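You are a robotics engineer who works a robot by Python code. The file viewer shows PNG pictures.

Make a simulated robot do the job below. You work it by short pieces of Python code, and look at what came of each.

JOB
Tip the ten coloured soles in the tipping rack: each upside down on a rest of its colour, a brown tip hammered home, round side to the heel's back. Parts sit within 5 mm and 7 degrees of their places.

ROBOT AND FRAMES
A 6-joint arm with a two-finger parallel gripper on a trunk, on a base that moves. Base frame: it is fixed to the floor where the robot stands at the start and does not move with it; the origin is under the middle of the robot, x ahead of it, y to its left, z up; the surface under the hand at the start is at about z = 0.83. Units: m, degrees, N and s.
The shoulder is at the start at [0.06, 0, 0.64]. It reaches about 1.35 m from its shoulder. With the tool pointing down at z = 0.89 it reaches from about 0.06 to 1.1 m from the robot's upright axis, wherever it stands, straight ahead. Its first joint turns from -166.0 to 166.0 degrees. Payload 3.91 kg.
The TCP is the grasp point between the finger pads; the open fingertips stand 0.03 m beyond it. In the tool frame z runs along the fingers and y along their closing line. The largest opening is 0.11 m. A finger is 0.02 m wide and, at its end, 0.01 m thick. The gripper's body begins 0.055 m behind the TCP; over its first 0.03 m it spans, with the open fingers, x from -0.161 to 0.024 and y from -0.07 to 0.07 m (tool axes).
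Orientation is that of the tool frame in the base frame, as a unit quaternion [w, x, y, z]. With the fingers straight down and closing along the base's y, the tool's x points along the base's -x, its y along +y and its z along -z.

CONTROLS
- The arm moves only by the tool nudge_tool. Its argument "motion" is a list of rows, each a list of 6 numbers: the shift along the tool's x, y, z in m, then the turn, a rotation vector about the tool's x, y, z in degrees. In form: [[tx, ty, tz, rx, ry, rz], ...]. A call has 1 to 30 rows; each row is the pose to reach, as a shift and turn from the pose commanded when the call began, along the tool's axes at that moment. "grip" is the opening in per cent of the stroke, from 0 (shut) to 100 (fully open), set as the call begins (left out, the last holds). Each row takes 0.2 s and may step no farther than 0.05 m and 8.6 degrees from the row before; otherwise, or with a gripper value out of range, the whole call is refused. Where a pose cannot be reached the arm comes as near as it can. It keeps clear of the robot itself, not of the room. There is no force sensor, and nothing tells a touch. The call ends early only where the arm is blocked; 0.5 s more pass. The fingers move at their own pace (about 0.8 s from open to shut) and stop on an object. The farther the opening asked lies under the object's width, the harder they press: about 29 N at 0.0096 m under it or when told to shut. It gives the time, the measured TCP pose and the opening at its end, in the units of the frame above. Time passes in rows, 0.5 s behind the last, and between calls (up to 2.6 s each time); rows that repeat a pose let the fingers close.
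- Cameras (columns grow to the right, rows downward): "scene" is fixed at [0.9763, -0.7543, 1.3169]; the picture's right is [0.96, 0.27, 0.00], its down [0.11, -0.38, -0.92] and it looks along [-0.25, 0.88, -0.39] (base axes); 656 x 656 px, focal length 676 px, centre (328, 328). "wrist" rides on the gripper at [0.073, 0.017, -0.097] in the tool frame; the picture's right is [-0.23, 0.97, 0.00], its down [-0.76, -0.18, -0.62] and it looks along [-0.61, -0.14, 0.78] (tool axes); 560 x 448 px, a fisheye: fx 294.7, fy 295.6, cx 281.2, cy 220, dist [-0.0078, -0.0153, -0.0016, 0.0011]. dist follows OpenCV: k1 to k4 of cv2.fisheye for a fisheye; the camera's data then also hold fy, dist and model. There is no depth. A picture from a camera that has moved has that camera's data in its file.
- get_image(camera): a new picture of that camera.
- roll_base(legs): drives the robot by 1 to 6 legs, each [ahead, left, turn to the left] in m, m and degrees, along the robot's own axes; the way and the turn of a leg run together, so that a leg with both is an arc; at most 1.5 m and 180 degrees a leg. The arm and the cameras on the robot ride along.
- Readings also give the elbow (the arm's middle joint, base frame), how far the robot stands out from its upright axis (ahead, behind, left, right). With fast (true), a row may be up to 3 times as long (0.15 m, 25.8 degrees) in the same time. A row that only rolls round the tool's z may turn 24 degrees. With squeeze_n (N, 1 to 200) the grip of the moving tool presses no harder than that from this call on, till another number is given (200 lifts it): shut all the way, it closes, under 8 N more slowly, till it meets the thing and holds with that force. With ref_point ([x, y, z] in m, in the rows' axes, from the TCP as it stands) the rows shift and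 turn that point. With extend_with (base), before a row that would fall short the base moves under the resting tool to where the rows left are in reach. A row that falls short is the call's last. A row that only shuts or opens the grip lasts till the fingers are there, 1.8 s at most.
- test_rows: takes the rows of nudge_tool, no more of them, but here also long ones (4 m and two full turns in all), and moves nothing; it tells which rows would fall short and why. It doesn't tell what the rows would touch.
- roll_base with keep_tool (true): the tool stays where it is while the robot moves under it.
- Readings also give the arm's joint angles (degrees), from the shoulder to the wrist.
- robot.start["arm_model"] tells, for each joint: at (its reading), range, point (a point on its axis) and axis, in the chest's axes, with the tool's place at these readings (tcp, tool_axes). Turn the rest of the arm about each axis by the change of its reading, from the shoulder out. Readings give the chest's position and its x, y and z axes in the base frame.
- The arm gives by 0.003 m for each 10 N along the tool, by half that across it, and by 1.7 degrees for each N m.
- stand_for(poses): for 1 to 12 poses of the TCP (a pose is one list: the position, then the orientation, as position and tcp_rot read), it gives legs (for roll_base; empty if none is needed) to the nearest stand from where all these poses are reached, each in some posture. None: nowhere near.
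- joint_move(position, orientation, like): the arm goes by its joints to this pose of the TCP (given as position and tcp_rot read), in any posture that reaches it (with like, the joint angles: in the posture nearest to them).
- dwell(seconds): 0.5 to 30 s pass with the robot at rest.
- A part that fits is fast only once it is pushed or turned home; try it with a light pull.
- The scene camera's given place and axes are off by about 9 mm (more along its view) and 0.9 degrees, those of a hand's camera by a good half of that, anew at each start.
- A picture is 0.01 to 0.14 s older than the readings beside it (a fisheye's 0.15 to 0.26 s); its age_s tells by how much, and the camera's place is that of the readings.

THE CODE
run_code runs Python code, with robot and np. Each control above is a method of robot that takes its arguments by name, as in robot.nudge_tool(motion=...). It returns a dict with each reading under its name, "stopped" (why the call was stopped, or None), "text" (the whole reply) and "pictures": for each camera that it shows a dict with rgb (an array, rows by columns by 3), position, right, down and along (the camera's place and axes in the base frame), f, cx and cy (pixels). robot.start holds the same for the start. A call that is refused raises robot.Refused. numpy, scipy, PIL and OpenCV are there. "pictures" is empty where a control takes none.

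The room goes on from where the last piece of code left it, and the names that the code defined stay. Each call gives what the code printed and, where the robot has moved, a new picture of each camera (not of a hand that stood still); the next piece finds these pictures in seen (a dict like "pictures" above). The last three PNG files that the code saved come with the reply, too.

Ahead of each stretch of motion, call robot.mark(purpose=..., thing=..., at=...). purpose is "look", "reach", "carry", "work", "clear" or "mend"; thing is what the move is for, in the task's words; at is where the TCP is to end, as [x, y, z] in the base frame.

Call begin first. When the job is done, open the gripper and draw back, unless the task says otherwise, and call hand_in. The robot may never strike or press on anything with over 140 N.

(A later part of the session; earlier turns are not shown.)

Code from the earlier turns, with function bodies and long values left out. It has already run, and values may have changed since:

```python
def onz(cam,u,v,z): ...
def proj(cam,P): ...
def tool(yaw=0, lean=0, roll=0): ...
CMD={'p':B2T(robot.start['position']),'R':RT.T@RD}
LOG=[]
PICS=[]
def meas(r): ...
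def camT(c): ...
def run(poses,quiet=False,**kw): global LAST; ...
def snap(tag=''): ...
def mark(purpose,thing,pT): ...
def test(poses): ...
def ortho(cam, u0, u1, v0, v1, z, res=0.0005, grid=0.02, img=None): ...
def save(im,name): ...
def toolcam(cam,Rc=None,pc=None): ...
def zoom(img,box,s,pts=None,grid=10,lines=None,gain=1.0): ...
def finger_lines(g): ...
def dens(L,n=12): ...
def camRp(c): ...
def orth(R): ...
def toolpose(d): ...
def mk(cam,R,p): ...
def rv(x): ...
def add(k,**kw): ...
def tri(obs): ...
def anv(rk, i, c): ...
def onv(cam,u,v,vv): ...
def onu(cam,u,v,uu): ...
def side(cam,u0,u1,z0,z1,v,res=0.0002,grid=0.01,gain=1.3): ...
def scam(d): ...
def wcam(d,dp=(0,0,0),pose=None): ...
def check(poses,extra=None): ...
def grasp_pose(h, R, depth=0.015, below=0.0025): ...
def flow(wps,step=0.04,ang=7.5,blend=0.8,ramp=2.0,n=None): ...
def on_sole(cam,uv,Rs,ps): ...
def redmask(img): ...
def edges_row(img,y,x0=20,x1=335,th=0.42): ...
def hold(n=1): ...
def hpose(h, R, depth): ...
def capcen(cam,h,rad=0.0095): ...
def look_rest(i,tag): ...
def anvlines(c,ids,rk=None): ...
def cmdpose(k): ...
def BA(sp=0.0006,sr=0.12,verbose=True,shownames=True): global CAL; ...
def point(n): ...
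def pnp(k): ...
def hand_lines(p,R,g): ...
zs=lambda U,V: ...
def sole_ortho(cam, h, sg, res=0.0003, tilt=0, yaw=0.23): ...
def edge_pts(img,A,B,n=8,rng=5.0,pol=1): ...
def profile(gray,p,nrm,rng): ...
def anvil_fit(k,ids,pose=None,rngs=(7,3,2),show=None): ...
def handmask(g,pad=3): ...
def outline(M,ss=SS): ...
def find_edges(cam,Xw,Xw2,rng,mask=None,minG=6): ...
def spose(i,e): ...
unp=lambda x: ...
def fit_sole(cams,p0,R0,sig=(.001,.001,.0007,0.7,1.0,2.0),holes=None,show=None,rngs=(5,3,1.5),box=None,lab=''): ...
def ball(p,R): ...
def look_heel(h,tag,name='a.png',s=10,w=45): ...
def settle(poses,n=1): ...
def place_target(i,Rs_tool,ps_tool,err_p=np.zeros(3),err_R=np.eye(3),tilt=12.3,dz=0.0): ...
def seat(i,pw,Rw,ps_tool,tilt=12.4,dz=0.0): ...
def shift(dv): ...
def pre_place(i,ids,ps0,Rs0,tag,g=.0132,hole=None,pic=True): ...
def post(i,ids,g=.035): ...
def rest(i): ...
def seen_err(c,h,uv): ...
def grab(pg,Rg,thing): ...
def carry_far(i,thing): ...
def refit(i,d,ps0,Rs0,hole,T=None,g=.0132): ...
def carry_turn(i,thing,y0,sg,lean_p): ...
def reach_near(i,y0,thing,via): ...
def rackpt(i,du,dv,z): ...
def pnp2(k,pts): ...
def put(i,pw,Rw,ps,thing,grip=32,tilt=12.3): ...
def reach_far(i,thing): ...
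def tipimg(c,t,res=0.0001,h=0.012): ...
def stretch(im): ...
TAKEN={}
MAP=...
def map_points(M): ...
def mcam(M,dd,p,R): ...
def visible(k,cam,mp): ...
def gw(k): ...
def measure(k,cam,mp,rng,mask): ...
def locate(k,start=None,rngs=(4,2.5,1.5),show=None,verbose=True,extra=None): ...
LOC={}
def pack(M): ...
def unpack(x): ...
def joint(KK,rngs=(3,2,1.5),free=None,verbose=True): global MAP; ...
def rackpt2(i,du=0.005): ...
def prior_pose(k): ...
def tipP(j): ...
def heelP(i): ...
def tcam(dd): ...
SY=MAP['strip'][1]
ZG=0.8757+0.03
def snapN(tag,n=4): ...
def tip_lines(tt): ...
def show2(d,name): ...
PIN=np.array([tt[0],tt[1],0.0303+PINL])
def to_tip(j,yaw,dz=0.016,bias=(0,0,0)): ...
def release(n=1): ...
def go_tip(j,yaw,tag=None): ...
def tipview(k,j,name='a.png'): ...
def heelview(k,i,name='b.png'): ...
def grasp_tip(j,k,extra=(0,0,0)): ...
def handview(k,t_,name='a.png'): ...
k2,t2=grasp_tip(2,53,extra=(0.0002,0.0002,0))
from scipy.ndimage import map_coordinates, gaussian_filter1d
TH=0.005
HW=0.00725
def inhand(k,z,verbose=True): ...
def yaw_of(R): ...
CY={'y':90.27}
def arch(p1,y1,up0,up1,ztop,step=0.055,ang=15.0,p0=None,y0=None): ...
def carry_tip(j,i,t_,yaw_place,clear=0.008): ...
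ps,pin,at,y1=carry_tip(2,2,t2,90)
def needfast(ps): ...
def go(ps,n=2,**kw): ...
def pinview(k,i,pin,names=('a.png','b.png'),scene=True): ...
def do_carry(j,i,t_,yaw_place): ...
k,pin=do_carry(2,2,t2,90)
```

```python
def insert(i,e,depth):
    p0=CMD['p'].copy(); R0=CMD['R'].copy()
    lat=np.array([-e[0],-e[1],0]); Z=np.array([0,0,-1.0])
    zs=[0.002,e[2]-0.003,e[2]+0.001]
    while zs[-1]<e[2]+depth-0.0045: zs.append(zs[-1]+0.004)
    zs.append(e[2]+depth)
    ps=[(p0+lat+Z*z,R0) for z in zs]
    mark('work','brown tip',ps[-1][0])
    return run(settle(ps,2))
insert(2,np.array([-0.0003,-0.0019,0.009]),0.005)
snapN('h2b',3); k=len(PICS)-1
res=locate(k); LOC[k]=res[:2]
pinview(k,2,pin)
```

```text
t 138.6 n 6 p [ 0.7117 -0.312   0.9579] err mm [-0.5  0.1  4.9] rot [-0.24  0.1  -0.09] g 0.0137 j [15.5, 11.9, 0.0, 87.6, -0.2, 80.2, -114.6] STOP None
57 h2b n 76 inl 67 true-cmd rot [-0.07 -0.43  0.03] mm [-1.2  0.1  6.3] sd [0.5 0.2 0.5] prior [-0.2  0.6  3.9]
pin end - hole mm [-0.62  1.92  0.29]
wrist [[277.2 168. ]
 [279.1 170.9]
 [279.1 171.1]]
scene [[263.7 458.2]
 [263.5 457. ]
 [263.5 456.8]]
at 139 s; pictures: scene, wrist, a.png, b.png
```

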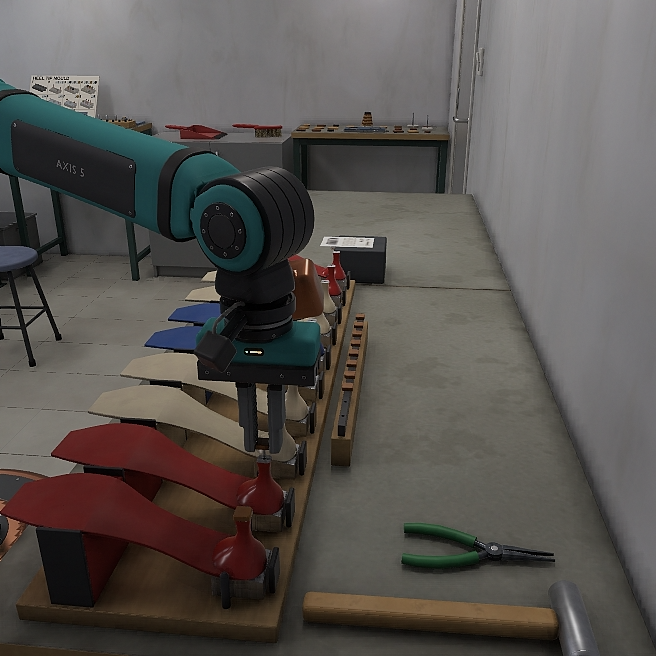

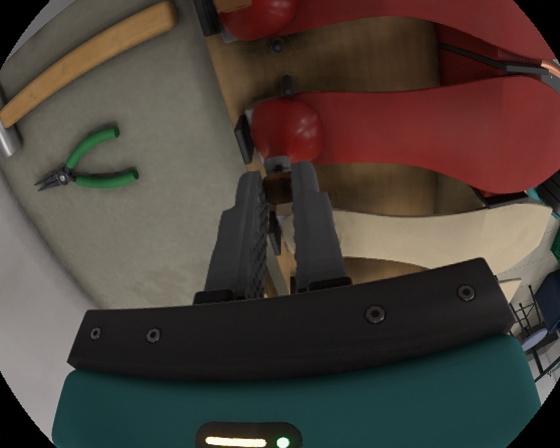

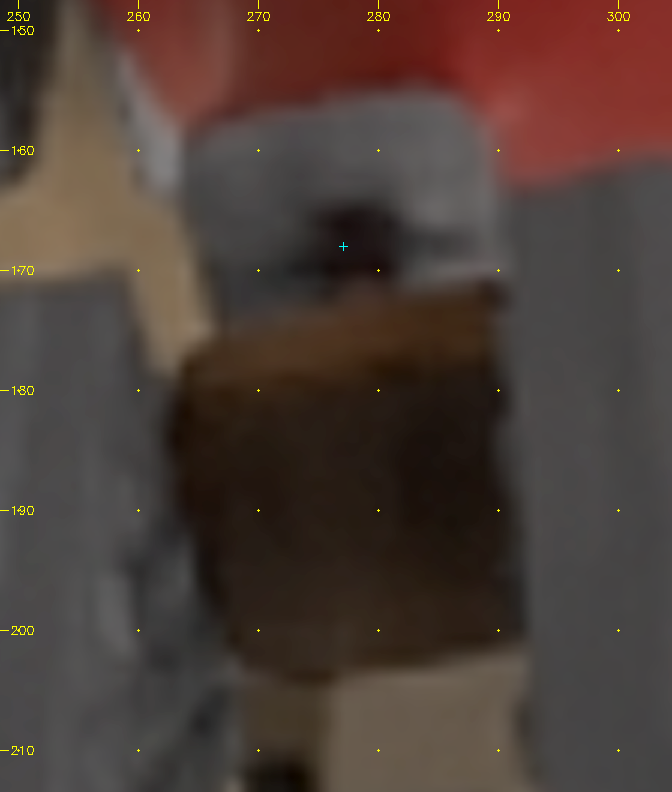

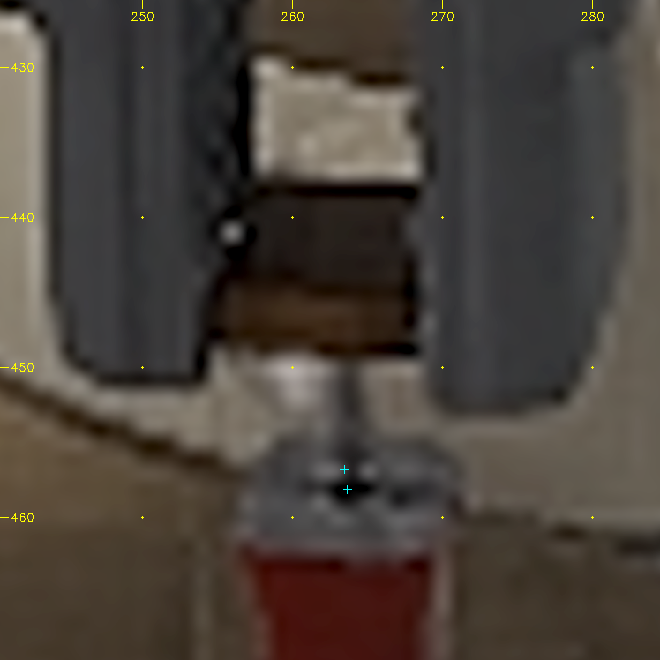

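```python
p0=CMD['p'].copy(); R0=CMD['R'].copy()
mark('mend','brown tip',p0+[0.0006,-0.0019,0.007])
ps=[(p0+[0,0,0.006],R0),(p0+[0.0006,-0.0019,0.0075],R0)]
run(settle(ps,3))
snapN('h2c',3); k=len(PICS)-1
res=locate(k); LOC[k]=res[:2]
pinview(k,2,pin)
```

```text
t 139.7 n 5 p [ 0.7112 -0.3125  0.9595] err mm [-1.6  1.5 -1. ] rot [-0.07  0.09 -0.  ] g 0.0137 j [15.5, 12.0, 0.0, 87.3, -0.2, 80.6, -114.6] STOP None
58 h2c n 78 inl 66 true-cmd rot [-0.69  0.05  0.  ] mm [0.  2.3 1.3] sd [0.5 0.2 0.5] prior [-0.2  1.8 -0.6]
pin end - hole mm [0.91 1.81 2.82]
wrist [[280.  165.4]
 [279.1 168.6]
 [279.1 171.1]]
scene [[263.7 458.2]
 [264.9 457.2]
 [264.8 454.9]]
at 140 s; pictures: scene, wrist, a.png, b.png
```

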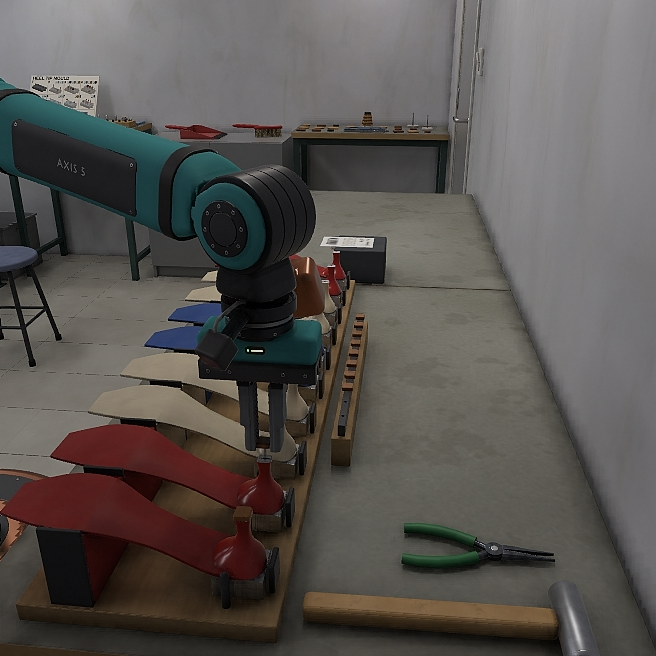

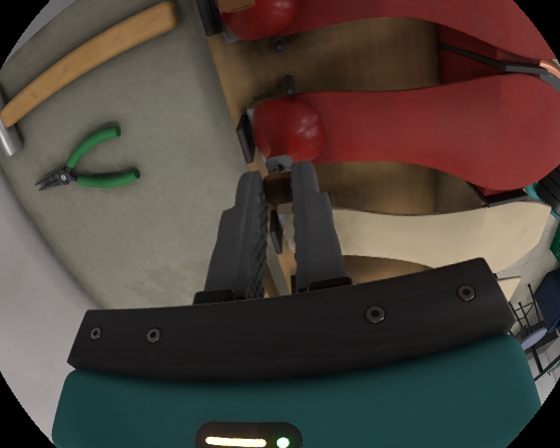

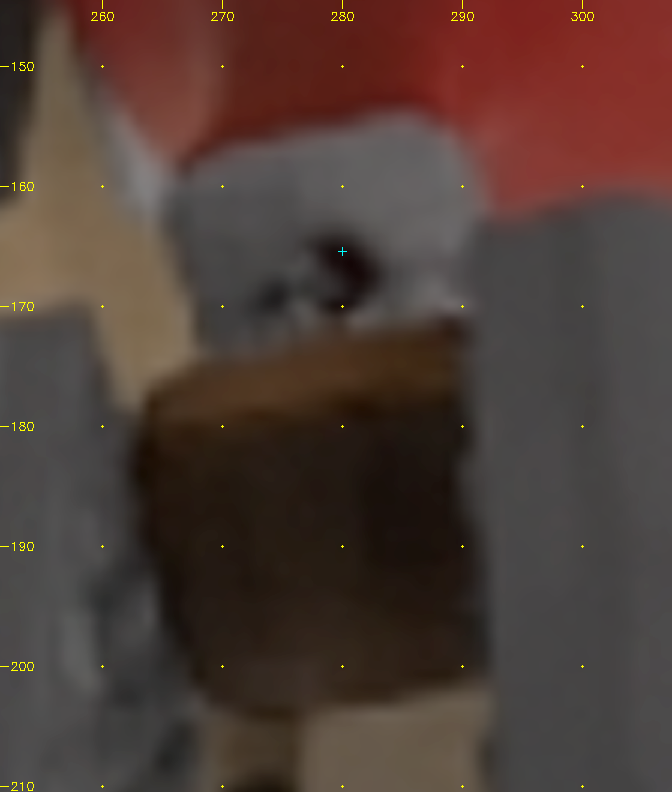

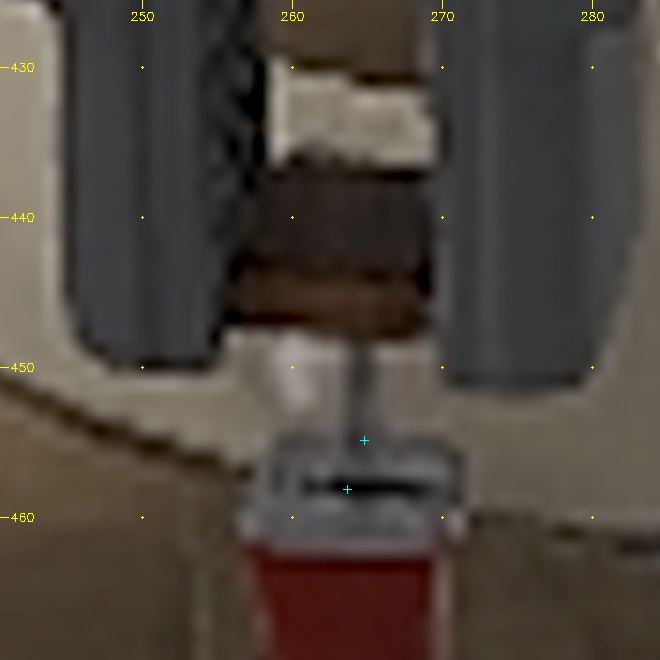

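```python
d=PICS[58]; pt,Rt=LOC[58]; wc=mcam(MAP,d,pt,Rt)
hs=onz(wc,280.0,167.3,0.9157); print('hole seen',np.round(hs,4),'pin-hole',np.round((pt+Rt@pin-hs)*1e3,2))
p0=CMD['p'].copy(); R0=CMD['R'].copy()
dl=np.array([-0.0006,-0.0010,-0.0005])
mark('mend','brown tip',p0+dl)
ps=[(p0+dl*0.5,R0),(p0+dl,R0)]
r=run(settle(ps,3)); print(r['text'][:330])
snapN('h2d',3); k=len(PICS)-1
res=locate(k); LOC[k]=res[:2]
pinview(k,2,pin)
```

```text
hole seen [ 0.7122 -0.3124  0.9157] pin-hole [0.65 0.72 2.79]
t 140.8 n 5 p [ 0.7131 -0.3141  0.9599] err mm [ 1.   0.9 -0.1] rot [-0.07  0.09 -0.  ] g 0.0137 j [15.6, 12.0, 0.0, 87.3, -0.2, 80.6, -114.7] STOP None
time_s: 140.8
position: [0.7547, -0.1941, 0.9599]
tcp_rot: [0.001, 0.761, -0.648, 0.0]
grip_width: 0.0137
joint angles: [15.6, 12.0, 0.0, 87.3, -0.2, 80.6, -114.7]
elbow: [0.2226, -0.0463, 1.2103]
joints allow a turn about the tool's z of: [280.0, -50.0]
robot x, y, heading: [0.0013, -0.0011, 0.1]
stands out: [0.813, 0.305, 0.30
59 h2d n 76 inl 61 true-cmd rot [-0.25  0.17  0.08] mm [0.4 1.8 1.9] sd [0.6 0.2 0.6] prior [ 0.9  1.8 -0.1]
pin end - hole mm [0.56 0.57 2.87]
wrist [[279.9 167.5]
 [279.1 168.6]
 [279.1 171.1]]
scene [[263.7 458.2]
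 [264.3 457.9]
 [264.2 455.5]]
at 141 s; pictures: scene, wrist, a.png, b.png
```

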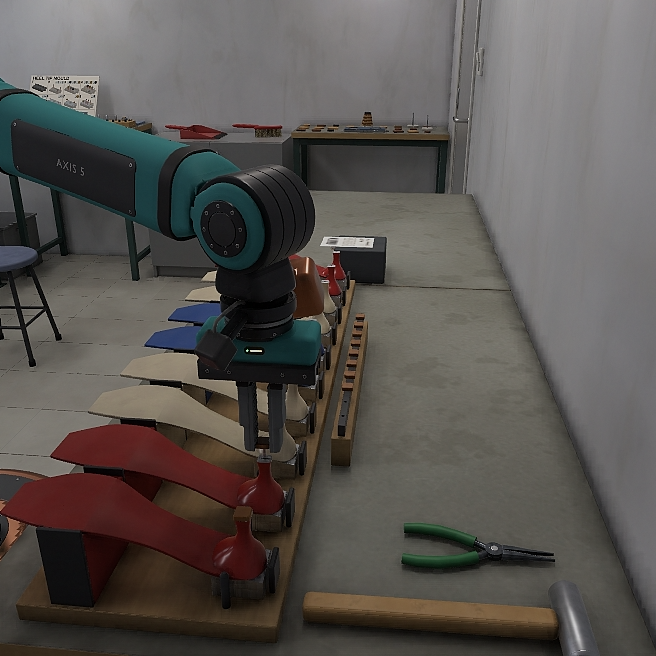

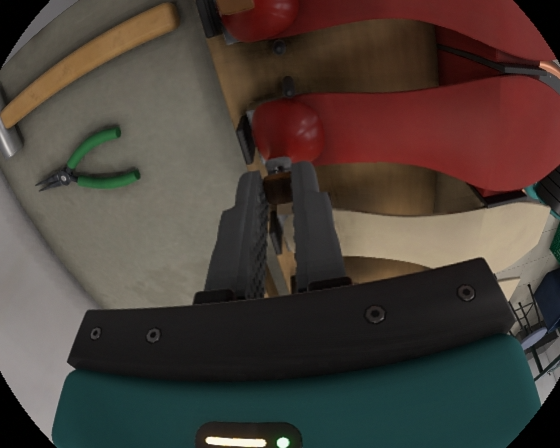

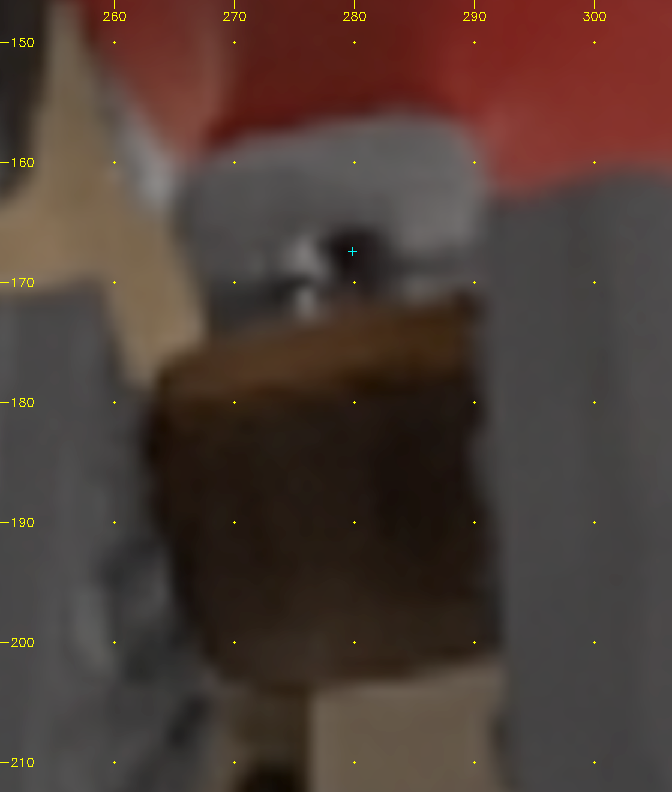

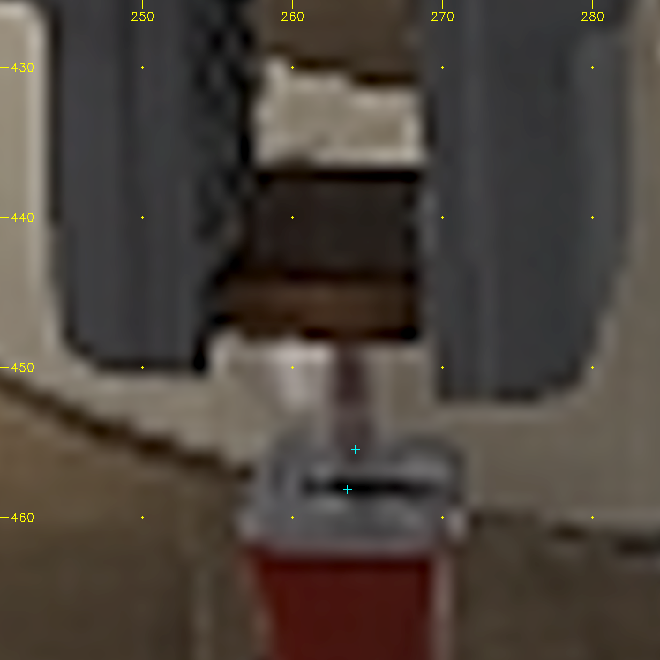

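```python
def feed(i,e,pin,tag):
    """e: pin end - hole. lowers 4.5 mm into the hole, tests, then feeds to 10.5 mm"""
    p0=CMD['p'].copy(); R0=CMD['R'].copy()
    lat=np.array([-e[0],-e[1],0]); Z=np.array([0,0,-1.0])
    zs=[min(0.001,e[2]*0.3),max(e[2]-0.002,0.0012),e[2]+0.001,e[2]+0.0045]
    ps=[(p0+lat*f+Z*z,R0) for z,f in zip(zs,(0.6,1,1,1))]
    if np.linalg.norm(lat)<0.0004: ps=ps[1:]
    mark('work','brown tip',p0+lat+Z*(e[2]+0.0105))
    run(settle(ps,2))
    snapN(tag,2); k=len(PICS)-1
    res=locate(k); LOC[k]=res[:2]; pt,Rt=LOC[k]
    e2=pt+Rt@pin-heelP(i); rz=LOG[-1]['p'][2]-LOG[-1]['cp'][2]
    print('pin end - hole',np.round(e2*1e3,2),'reading z err',round(rz*1e3,1))
    ok=e2[2]<-0.002 and rz<0.0025
    if not ok:
        pinview(k,i,pin); return False
    p0=CMD['p'].copy()
    run([(p0+Z*0.0035,R0),(p0+Z*0.006,R0),(p0+Z*0.006,R0)])
    return True
ok=feed(2,np.array([0.0002,0.0,0.0028]),pin,'h2e'); print(ok)
if ok:
    snapN('h2f',3); k=len(PICS)-1
    res=locate(k); LOC[k]=res[:2]
    pinview(k,2,pin)
```

```text
t 141.9 n 5 p [ 0.7116 -0.3118  0.9519] err mm [-0.4  3.3 -0.8] rot [-0.07  0.09 -0.  ] g 0.0137 j [15.6, 12.0, 0.0, 88.0, -0.1, 79.8, -114.7] STOP None
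60 h2e n 69 inl 50 true-cmd rot [-0.56  0.15  0.01] mm [-0.3  2.1  2.5] sd [0.7 0.2 0.6] prior [ 0.4  2.2 -0. ]
pin end - hole [-0.29  0.64 -3.81] reading z err -0.8
t 142.7 n 3 p [ 0.7099 -0.3145  0.947 ] err mm [-2.   0.5  0.3] rot [-0.16  0.01 -0.  ] g 0.0137 j [15.7, 11.9, 0.0, 88.6, -0.1, 79.2, -114.8] STOP None
True
61 h2f n 63 inl 47 true-cmd rot [-0.69 -0.15 -0.  ] mm [-1.7  2.   4.2] sd [0.7 0.2 0.6] prior [-1.1  1.2  0.9]
pin end - hole mm [-1.52  0.45 -8.14]
wrist [[275.8 178.6]
 [278.9 178.7]
 [279.1 171.1]]
scene [[263.7 458.2]
 [262.3 457.8]
 [262.6 464.5]]
at 143 s; pictures: scene, wrist, a.png, b.png
```

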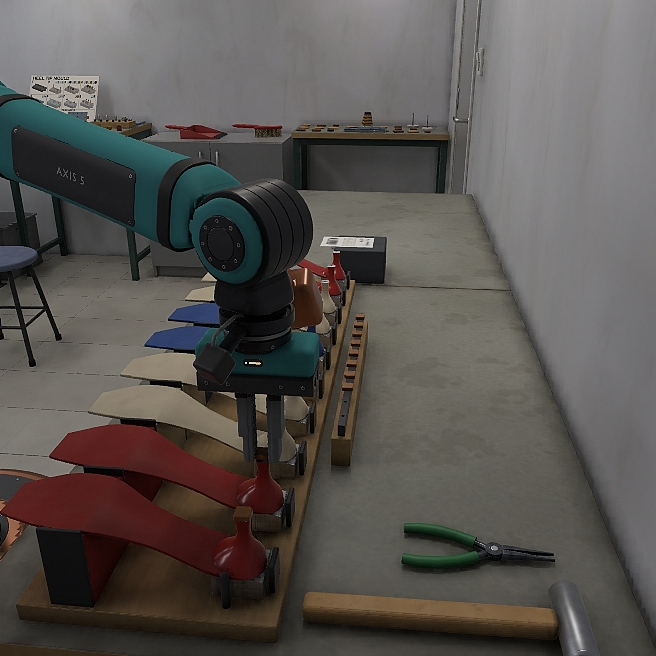

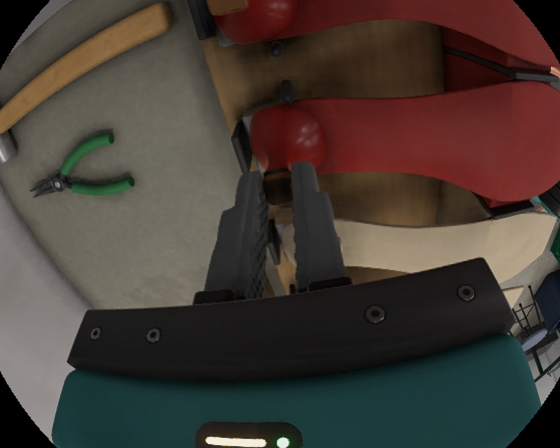

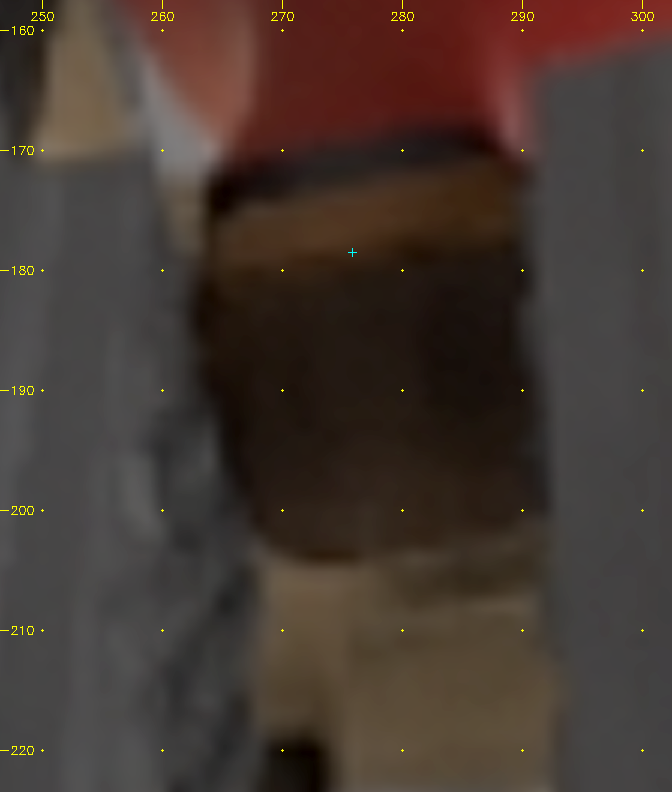

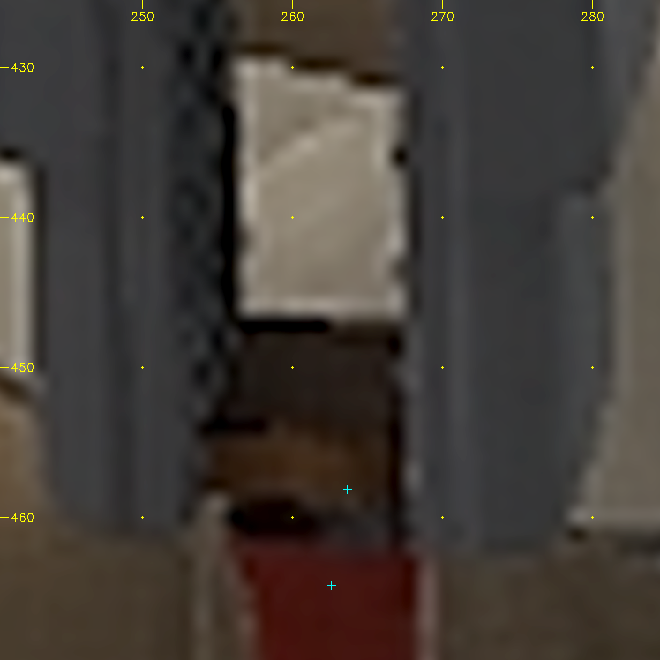

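```python
def go_tip(j,yaw,dz=0.014):
    t=tipP(j); g=np.array([t[0],t[1],ZG])
    ps=arch(g+[0,0,dz],SY+yaw,0.010,0.012,0.978)
    check(ps)
    mark('reach','brown tip',g)
    r=go(ps,2); CY['y']=SY+yaw
    snapN('t%da'%j,3)
    k=len(PICS)-1
    res=locate(k); LOC[k]=res[:2]
    return k
CY['y']=90
release()
k=go_tip(3,90)
tipview(k,3)
heelview(k,2)
```

```text
t 143.3 n 1 p [ 0.7101 -0.3151  0.9458] err mm [-1.8 -0.1 -0.9] rot [-0.07  0.09 -0.09] g 0.027 j [15.7, 11.9, 0.0, 88.7, -0.1, 79.2, -114.8] STOP None
rows 11 hand max u 0.847  min z 0.970
t 146.7 n 13 p [ 0.7755 -0.0801  0.9188] err mm [-1.8 -0.2 -0.9] rot [-0.09 -0.07 -0.05] g 0.027 j [-3.7, 12.4, 0.0, 91.0, -0.1, 76.4, -95.8] STOP None
62 t3a n 115 inl 88 true-cmd rot [-0.06  0.13  0.04] mm [-0.9  0.9 -0.6] sd [0.2 0.2 0.3] prior [-0.6 -0.2 -0.6]
tip in tool mm [ 0.88 -0.99 38.04]
at 147 s; pictures: scene, wrist, a.png, b.png
```

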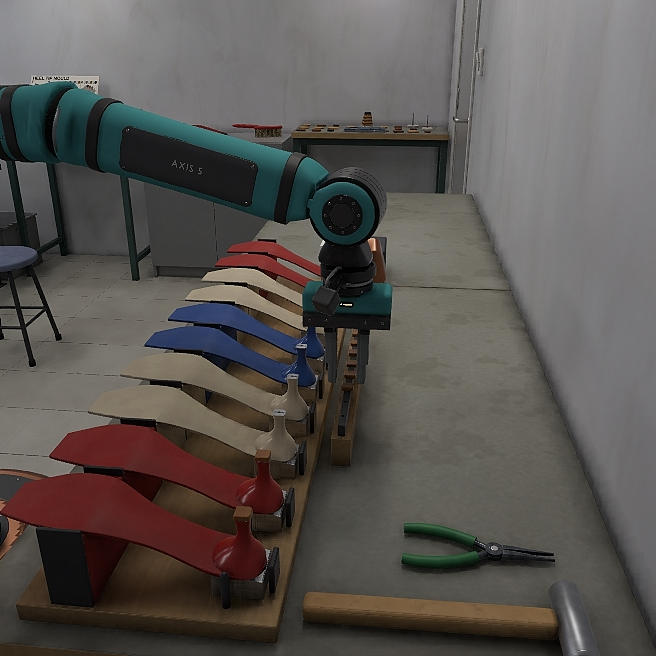

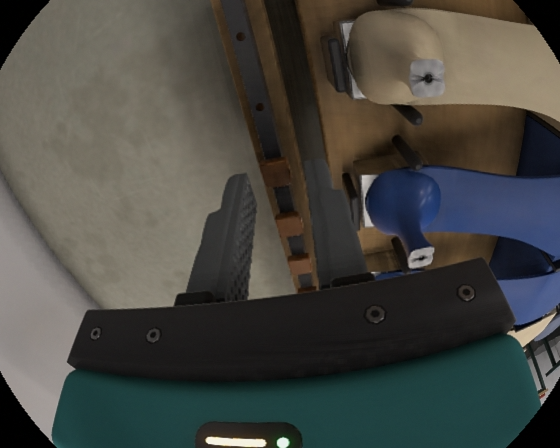

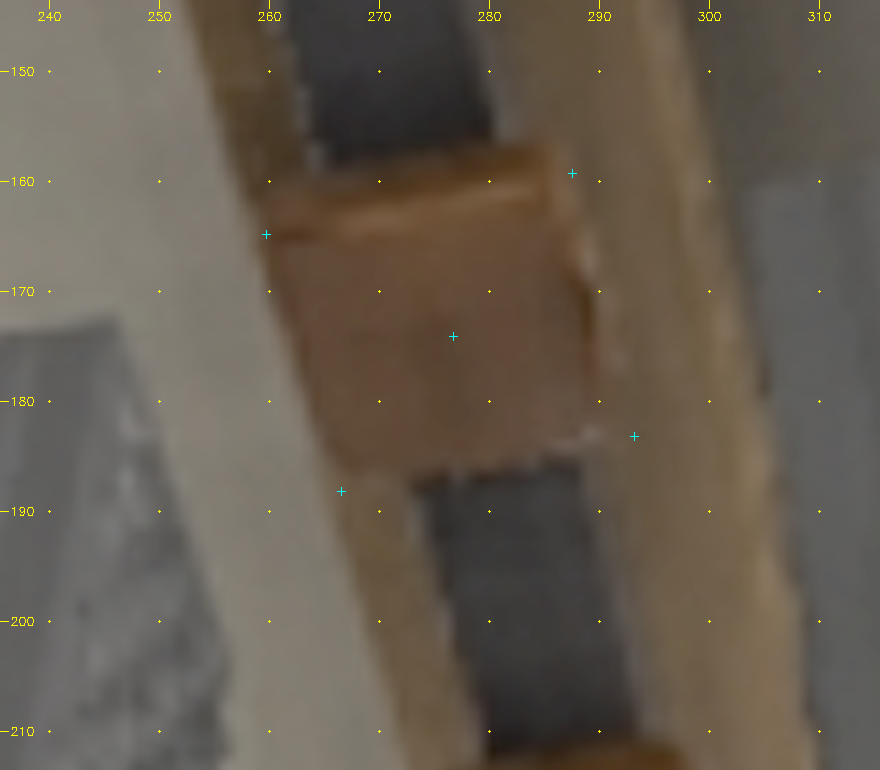

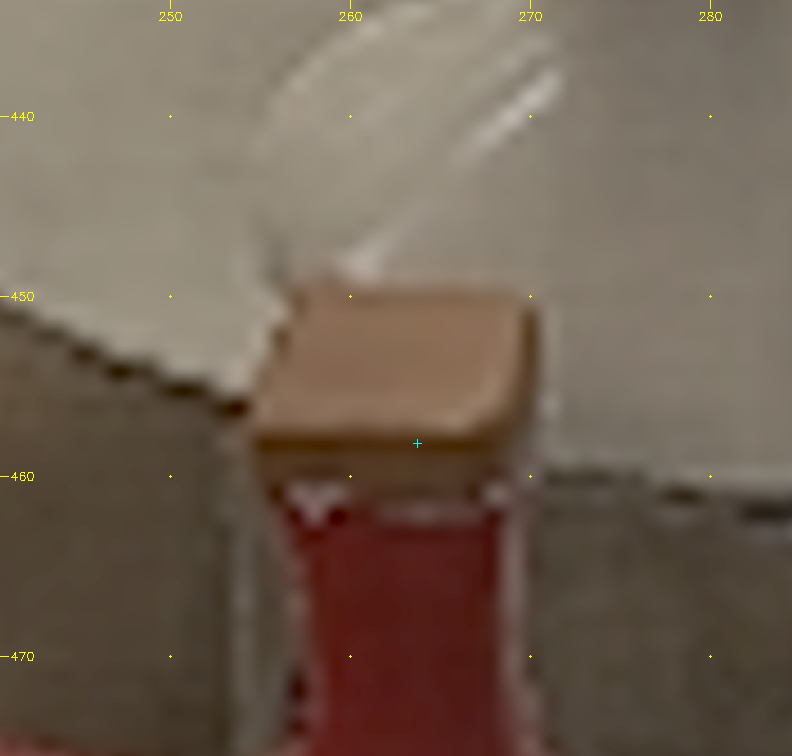

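```python
MAP['soles'][1,0]-=0.001
k2,t3=grasp_tip(3,62,extra=(0.0004,0.0003,0.0006))
t3[0]=inhand(k2,t3[2])
handview(k2,t3)
def capview(k,i,pin,name='a.png',H=0.011,res=0.00003):
    d=PICS[k]; pt,Rt=LOC[k]; wc=mcam(MAP,d,pt,Rt); h=heelP(i); e=pt+Rt@pin
    n=int(2*H/res); s=(np.arange(n)-n/2)*res
    U=e[0]+s[None,:]+0*s[:,None]; V=e[1]-s[:,None]+0*s[None,:]
    q=proj(wc,np.c_[U.ravel(),V.ravel(),np.full(U.size,h[2])])
    import cv2
    im=cv2.remap(d['w']['rgb'].astype(np.float32),q[:,0].reshape(n,n).astype(np.float32),q[:,1].reshape(n,n).astype(np.float32),cv2.INTER_CUBIC)
    im=np.ascontiguousarray(np.clip(im*1.6,0,255).astype(np.uint8)); c=n//2; m=0.001/res
    for t in range(-10,11):
        cv2.line(im,(int(c+t*m),c-4),(int(c+t*m),c+4),(255,255,0),1); cv2.line(im,(c-4,int(c+t*m)),(c+4,int(c+t*m)),(255,255,0),1)
    cv2.rectangle(im,(int(c-7*m),int(c-7*m)),(int(c+7*m),int(c+7*m)),(0,255,0),1)
    cv2.circle(im,(c,c),int(1.7*m),(0,255,0),1)
    hx,hy=int(c+(h[0]-e[0])/res),int(c-(h[1]-e[1])/res)
    cv2.drawMarker(im,(hx,hy),(0,255,255),cv2.MARKER_TILTED_CROSS,14,1)
    cv2.putText(im,'u right, v up; centre = under the pin; x = map hole',(5,15),0,0.5,(255,255,255),1)
    print('pin end - map hole mm',np.round((e-h)*1e3,2))
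    save(im,name)
capview(59,2,pin,'b.png'); capview(47,1,PIN,'c.png')
```

```text
move mm [  1.31  -0.61 -12.77]
t 147.6 n 4 p [ 0.7777 -0.0803  0.9059] err mm [-0.9  0.1 -1. ] rot [-0.09 -0.07 -0.05] g 0.027 j [-3.7, 12.9, 0.0, 91.7, -0.1, 75.2, -95.9] STOP None
t 148.1 n 1 p [ 0.7776 -0.0804  0.9058] err mm [-1.   0.  -1.1] rot [ 0.    0.   -0.05] g 0.014 j [-3.7, 12.9, 0.0, 91.7, -0.1, 75.3, -95.9] STOP None
63 t3g n 68 inl 54 true-cmd rot [0.01 0.01 0.03] mm [-0.  -0.7 -0.4] sd [0.2 0.2 0.4] prior [ 0.  -0.3 -0.5]
tip top in tool mm [-1.32  1.29 25.5 ]
edges x mm [-1.2 -1.4]
pin end - map hole mm [1.56 0.57 2.87]
pin end - map hole mm [-1.48  0.33  7.75]
at 148 s; pictures: scene, wrist, a.png, b.png, c.png
```

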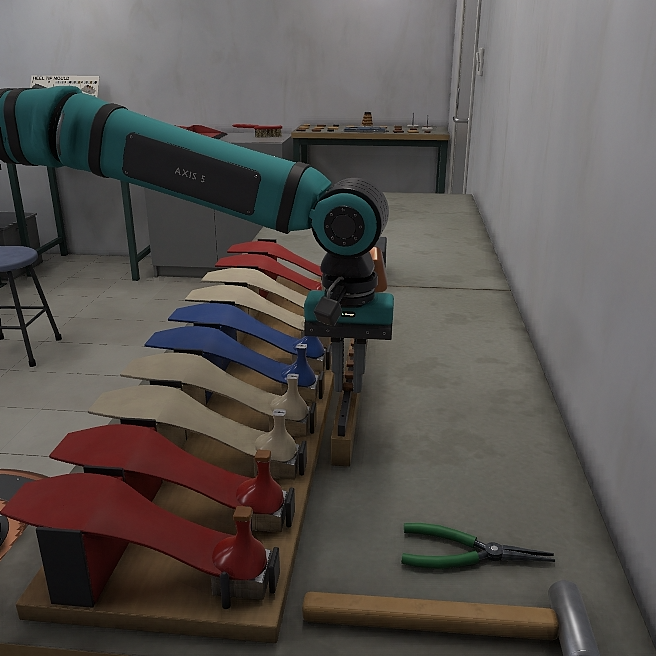

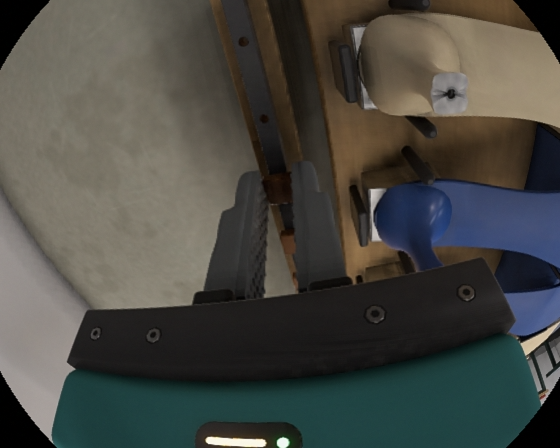

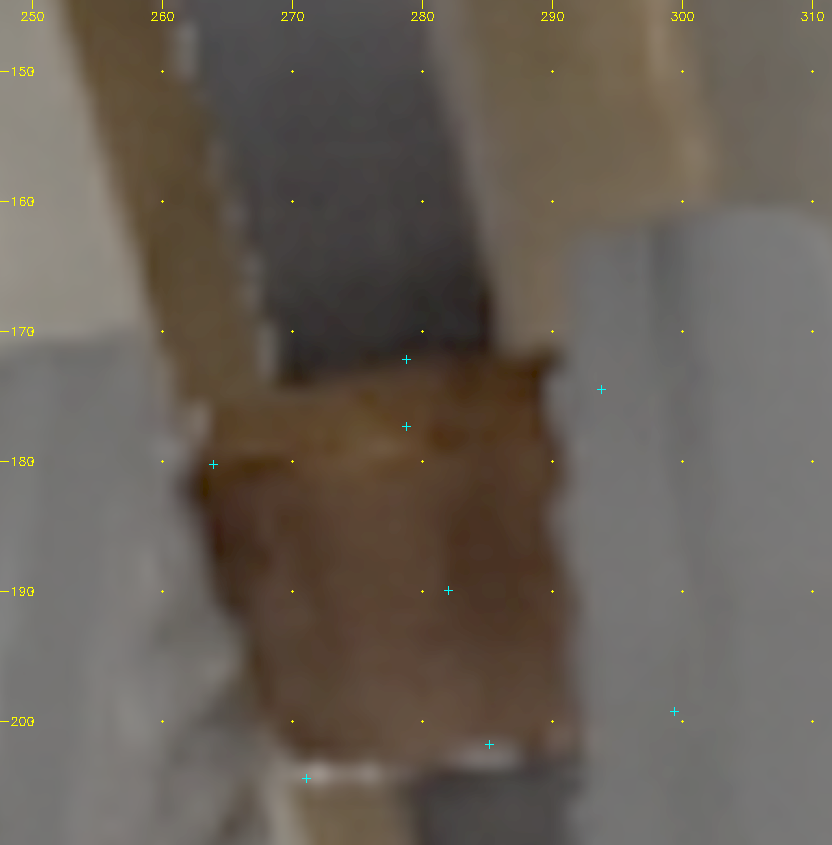

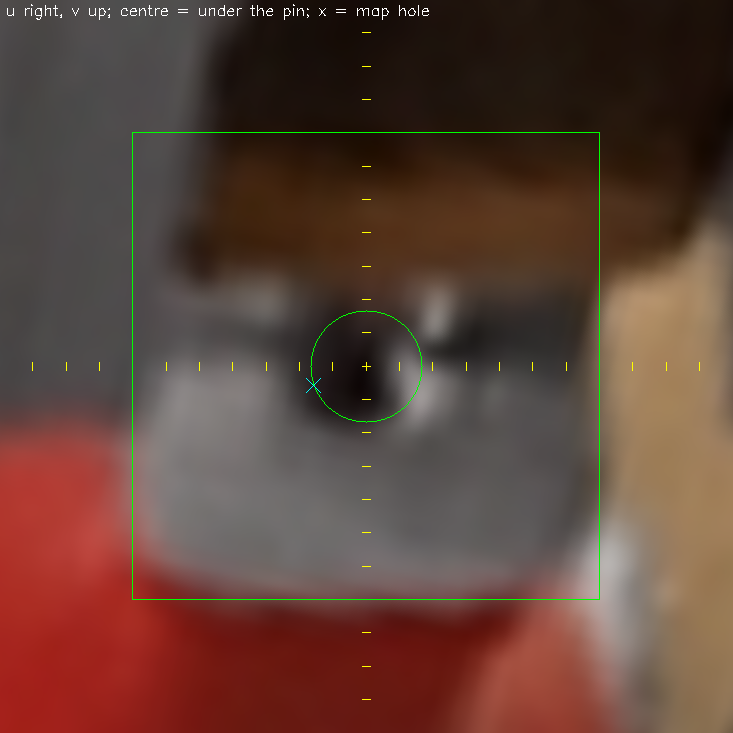

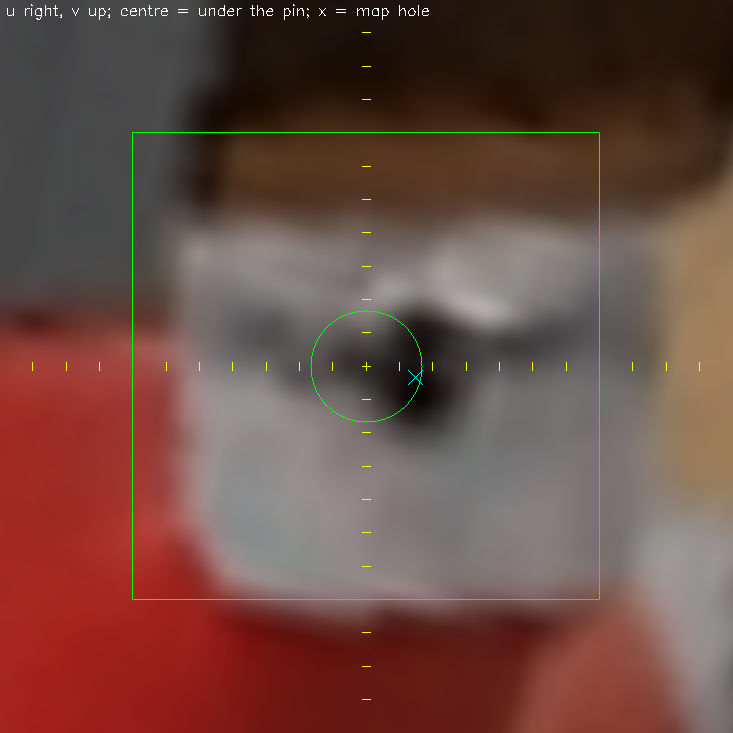

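```python
def sceneview(k,i,pin,name='b.png'):
    d=PICS[k]; pt,Rt=LOC[k]; e=pt+Rt@pin; h=heelP(i); c=scam(d)
    q=proj(c,np.array([h,e])); u,v=q[0]; print('scene hole, pin',np.round(q,1).tolist())
    save(zoom(d['s']['rgb'],(int(u)-20,int(v)-26,int(u)+20,int(v)+12),15,pts=q,gain=1.3),name)
def do_carry(j,i,t_,yaw_place,clear=0.005):
    ps,pin,at,y1=carry_tip(j,i,t_,yaw_place,clear=clear)
    TAKEN[j]=len(PICS)
    mark('carry','brown tip',at)
    r=go(ps,2); CY['y']=y1
    snapN('h%da'%i,3); k=len(PICS)-1
    res=locate(k); LOC[k]=res[:2]
    capview(k,i,pin); sceneview(k,i,pin)
    return k,pin
t3[0]=-0.0016
k,pin=do_carry(3,3,t3,0)
```

```text
t 151.1 n 12 p [ 0.7088 -0.2195  0.9652] err mm [-0.8  0.5 -0.7] rot [0.01 0.11 0.14] g 0.0139 j [8.6, 8.3, 0.0, 91.4, 0.0, 80.3, -19.0] STOP None
64 h3a n 173 inl 157 true-cmd rot [-0.01  0.14  0.2 ] mm [-0.9  0.1  0.2] sd [0.3 0.1 0.2] prior [-0.9  0.7 -0.3]
pin end - map hole mm [-1.02  0.05  5.15]
scene hole, pin [[279.4, 412.0], [278.4, 408.0]]
at 151 s; pictures: scene, wrist, a.png, b.png
```

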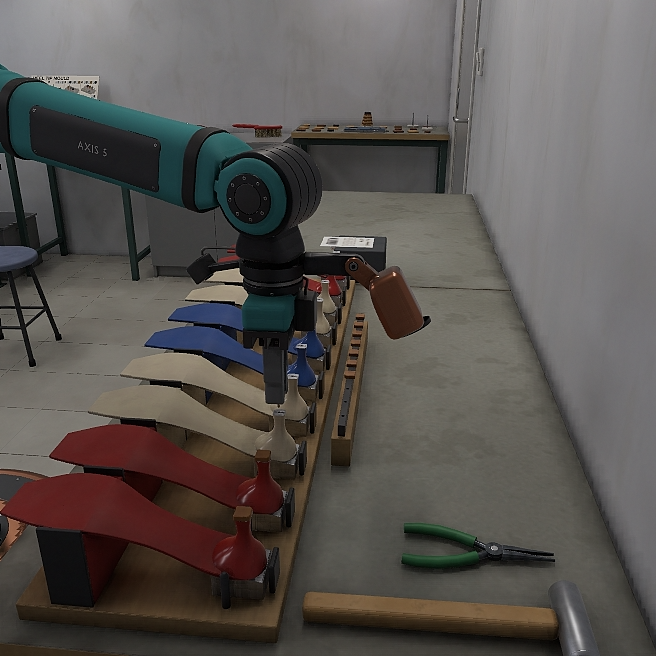

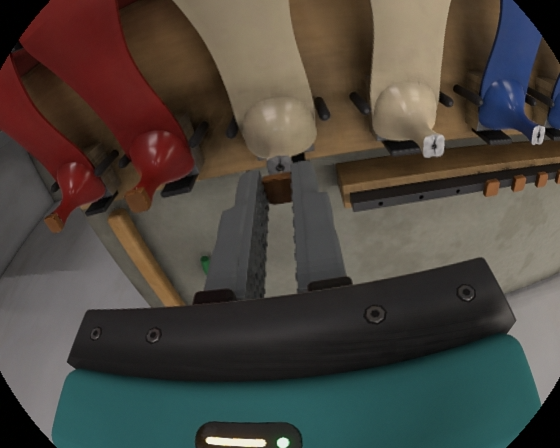

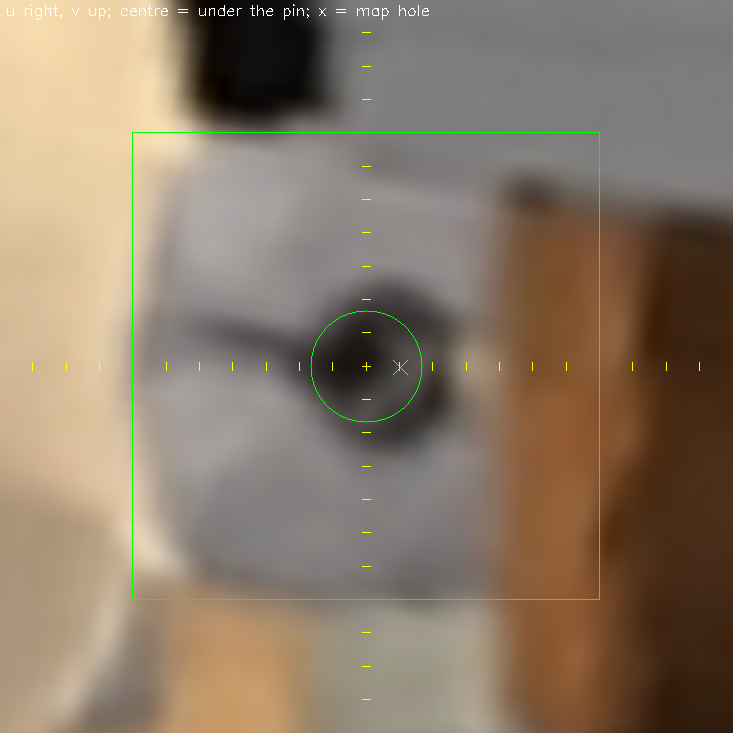

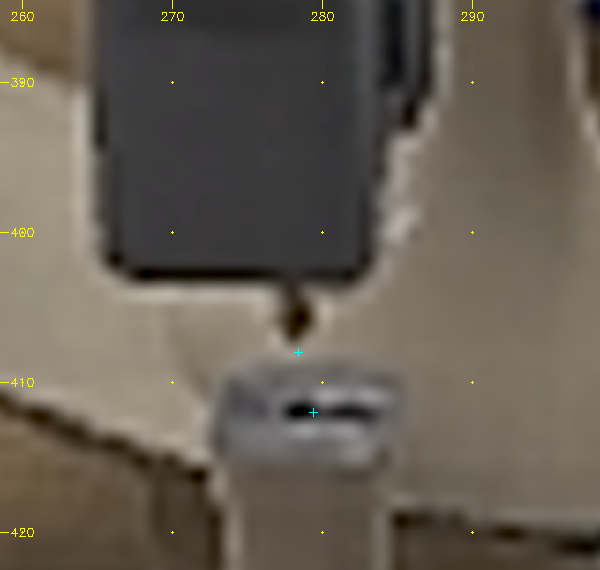

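```python
ok=feed(3,np.array([-0.0006,0.0,0.0052]),pin,'h3b'); print(ok)
if ok:
    release()
    k=go_tip(5,90)
    tipview(k,5)
    heelview(k,3)
```

```text
t 152.4 n 6 p [ 0.7097 -0.2201  0.9591] err mm [-0.5 -0.1  2.9] rot [-0.12 -0.11  0.14] g 0.0139 j [8.6, 8.4, 0.0, 91.9, 0.0, 79.3, -18.9] STOP None
65 h3b n 168 inl 154 true-cmd rot [-0.12 -0.1   0.22] mm [-0.4  0.4  3.6] sd [0.3 0.1 0.2] prior [-0.1 -0.6  2.8]
pin end - hole [ 0.31  0.36 -1.12] reading z err 2.9
pin end - hole mm [ 0.31  0.36 -1.12]
wrist [[278.8 171.7]
 [279.5 172.1]
 [279.5 171.1]]
scene [[279.4 412. ]
 [279.7 411.8]
 [279.7 412.7]]
False
at 152 s; pictures: scene, wrist, a.png, b.png
```

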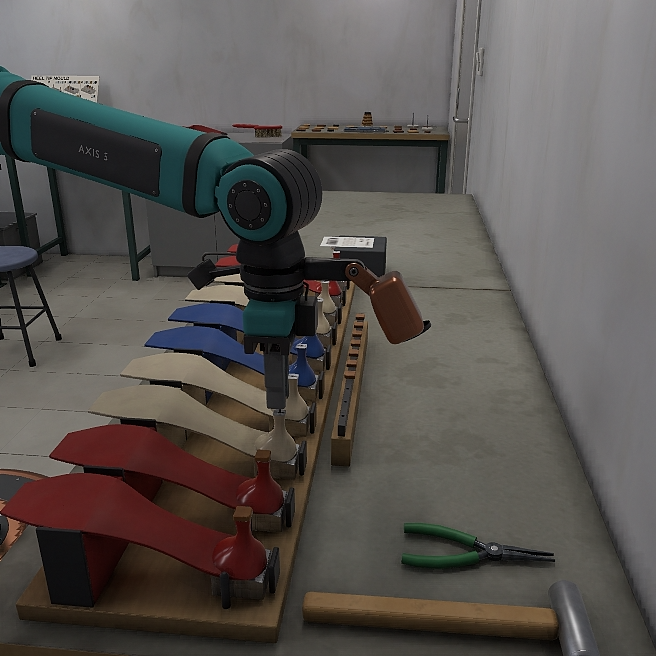

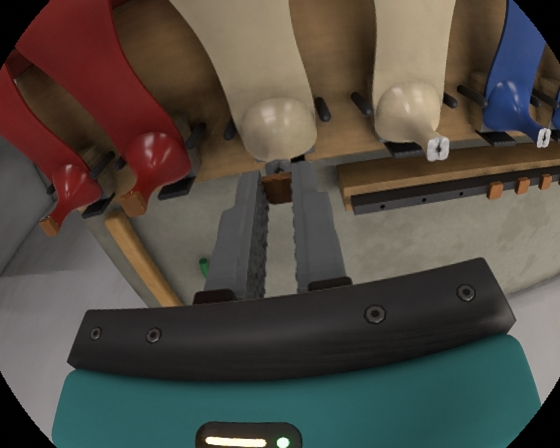

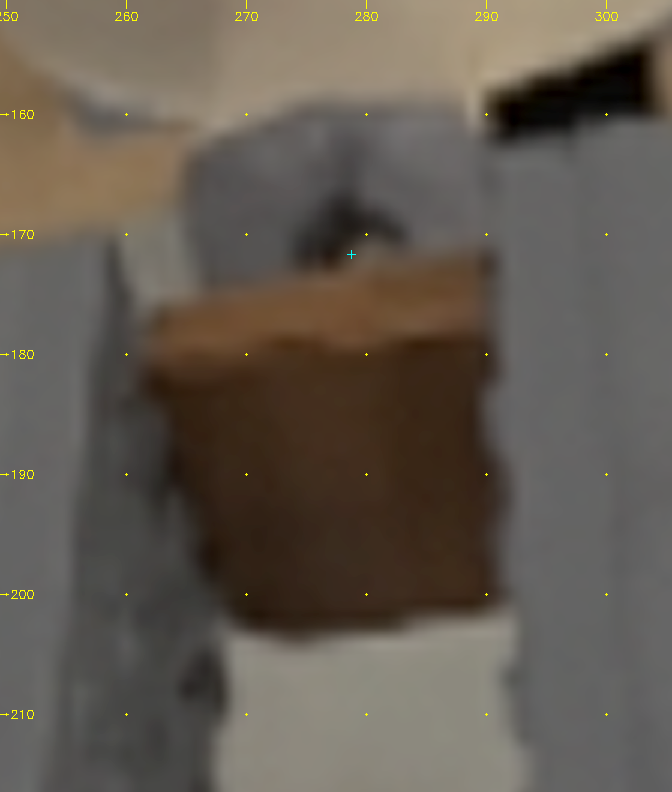

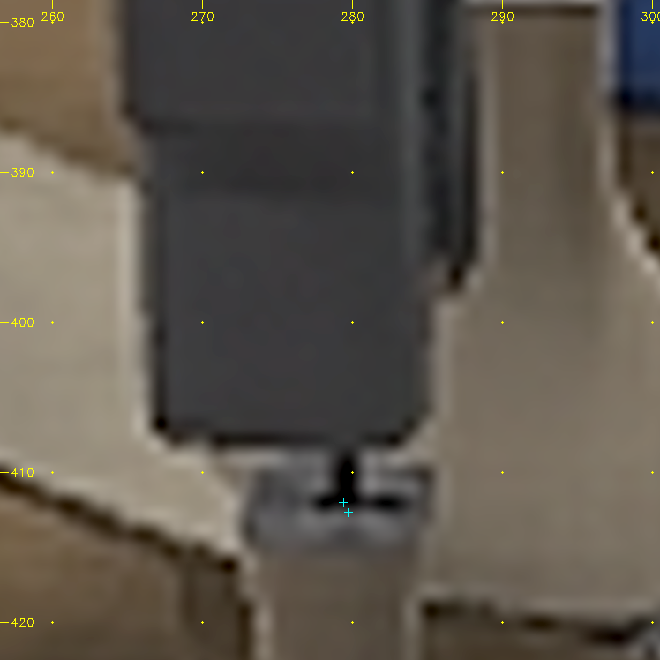

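```python
p0=CMD['p'].copy(); R0=CMD['R'].copy()
mark('mend','brown tip',p0+[-0.0007,-0.0008,0])
ps=[(p0+[-0.0004,-0.0005,0.0018],R0),(p0+[-0.0007,-0.0008,0.0012],R0),(p0+[-0.0007,-0.0008,0.0],R0)]
run(settle(ps,2))
snapN('h3c',3); k=len(PICS)-1
res=locate(k); LOC[k]=res[:2]
pinview(k,3,pin)
```

```text
t 153.6 n 5 p [ 0.7092 -0.2201  0.9548] err mm [-0.3  0.6 -1.4] rot [0.01 0.11 0.37] g 0.0139 j [8.6, 8.5, 0.0, 92.3, 0.0, 79.2, -18.9] STOP None
66 h3c n 170 inl 143 true-cmd rot [-0.04  0.05  0.17] mm [ 0.3  1.2 -1.2] sd [0.3 0.1 0.2] prior [-0.5  0.8 -0.2]
pin end - hole mm [ 0.15  0.34 -5.94]
wrist [[278.8 176.5]
 [279.5 176.6]
 [279.5 171.1]]
scene [[279.4 412. ]
 [279.6 411.8]
 [279.7 416.4]]
at 154 s; pictures: scene, wrist, a.png, b.png
```

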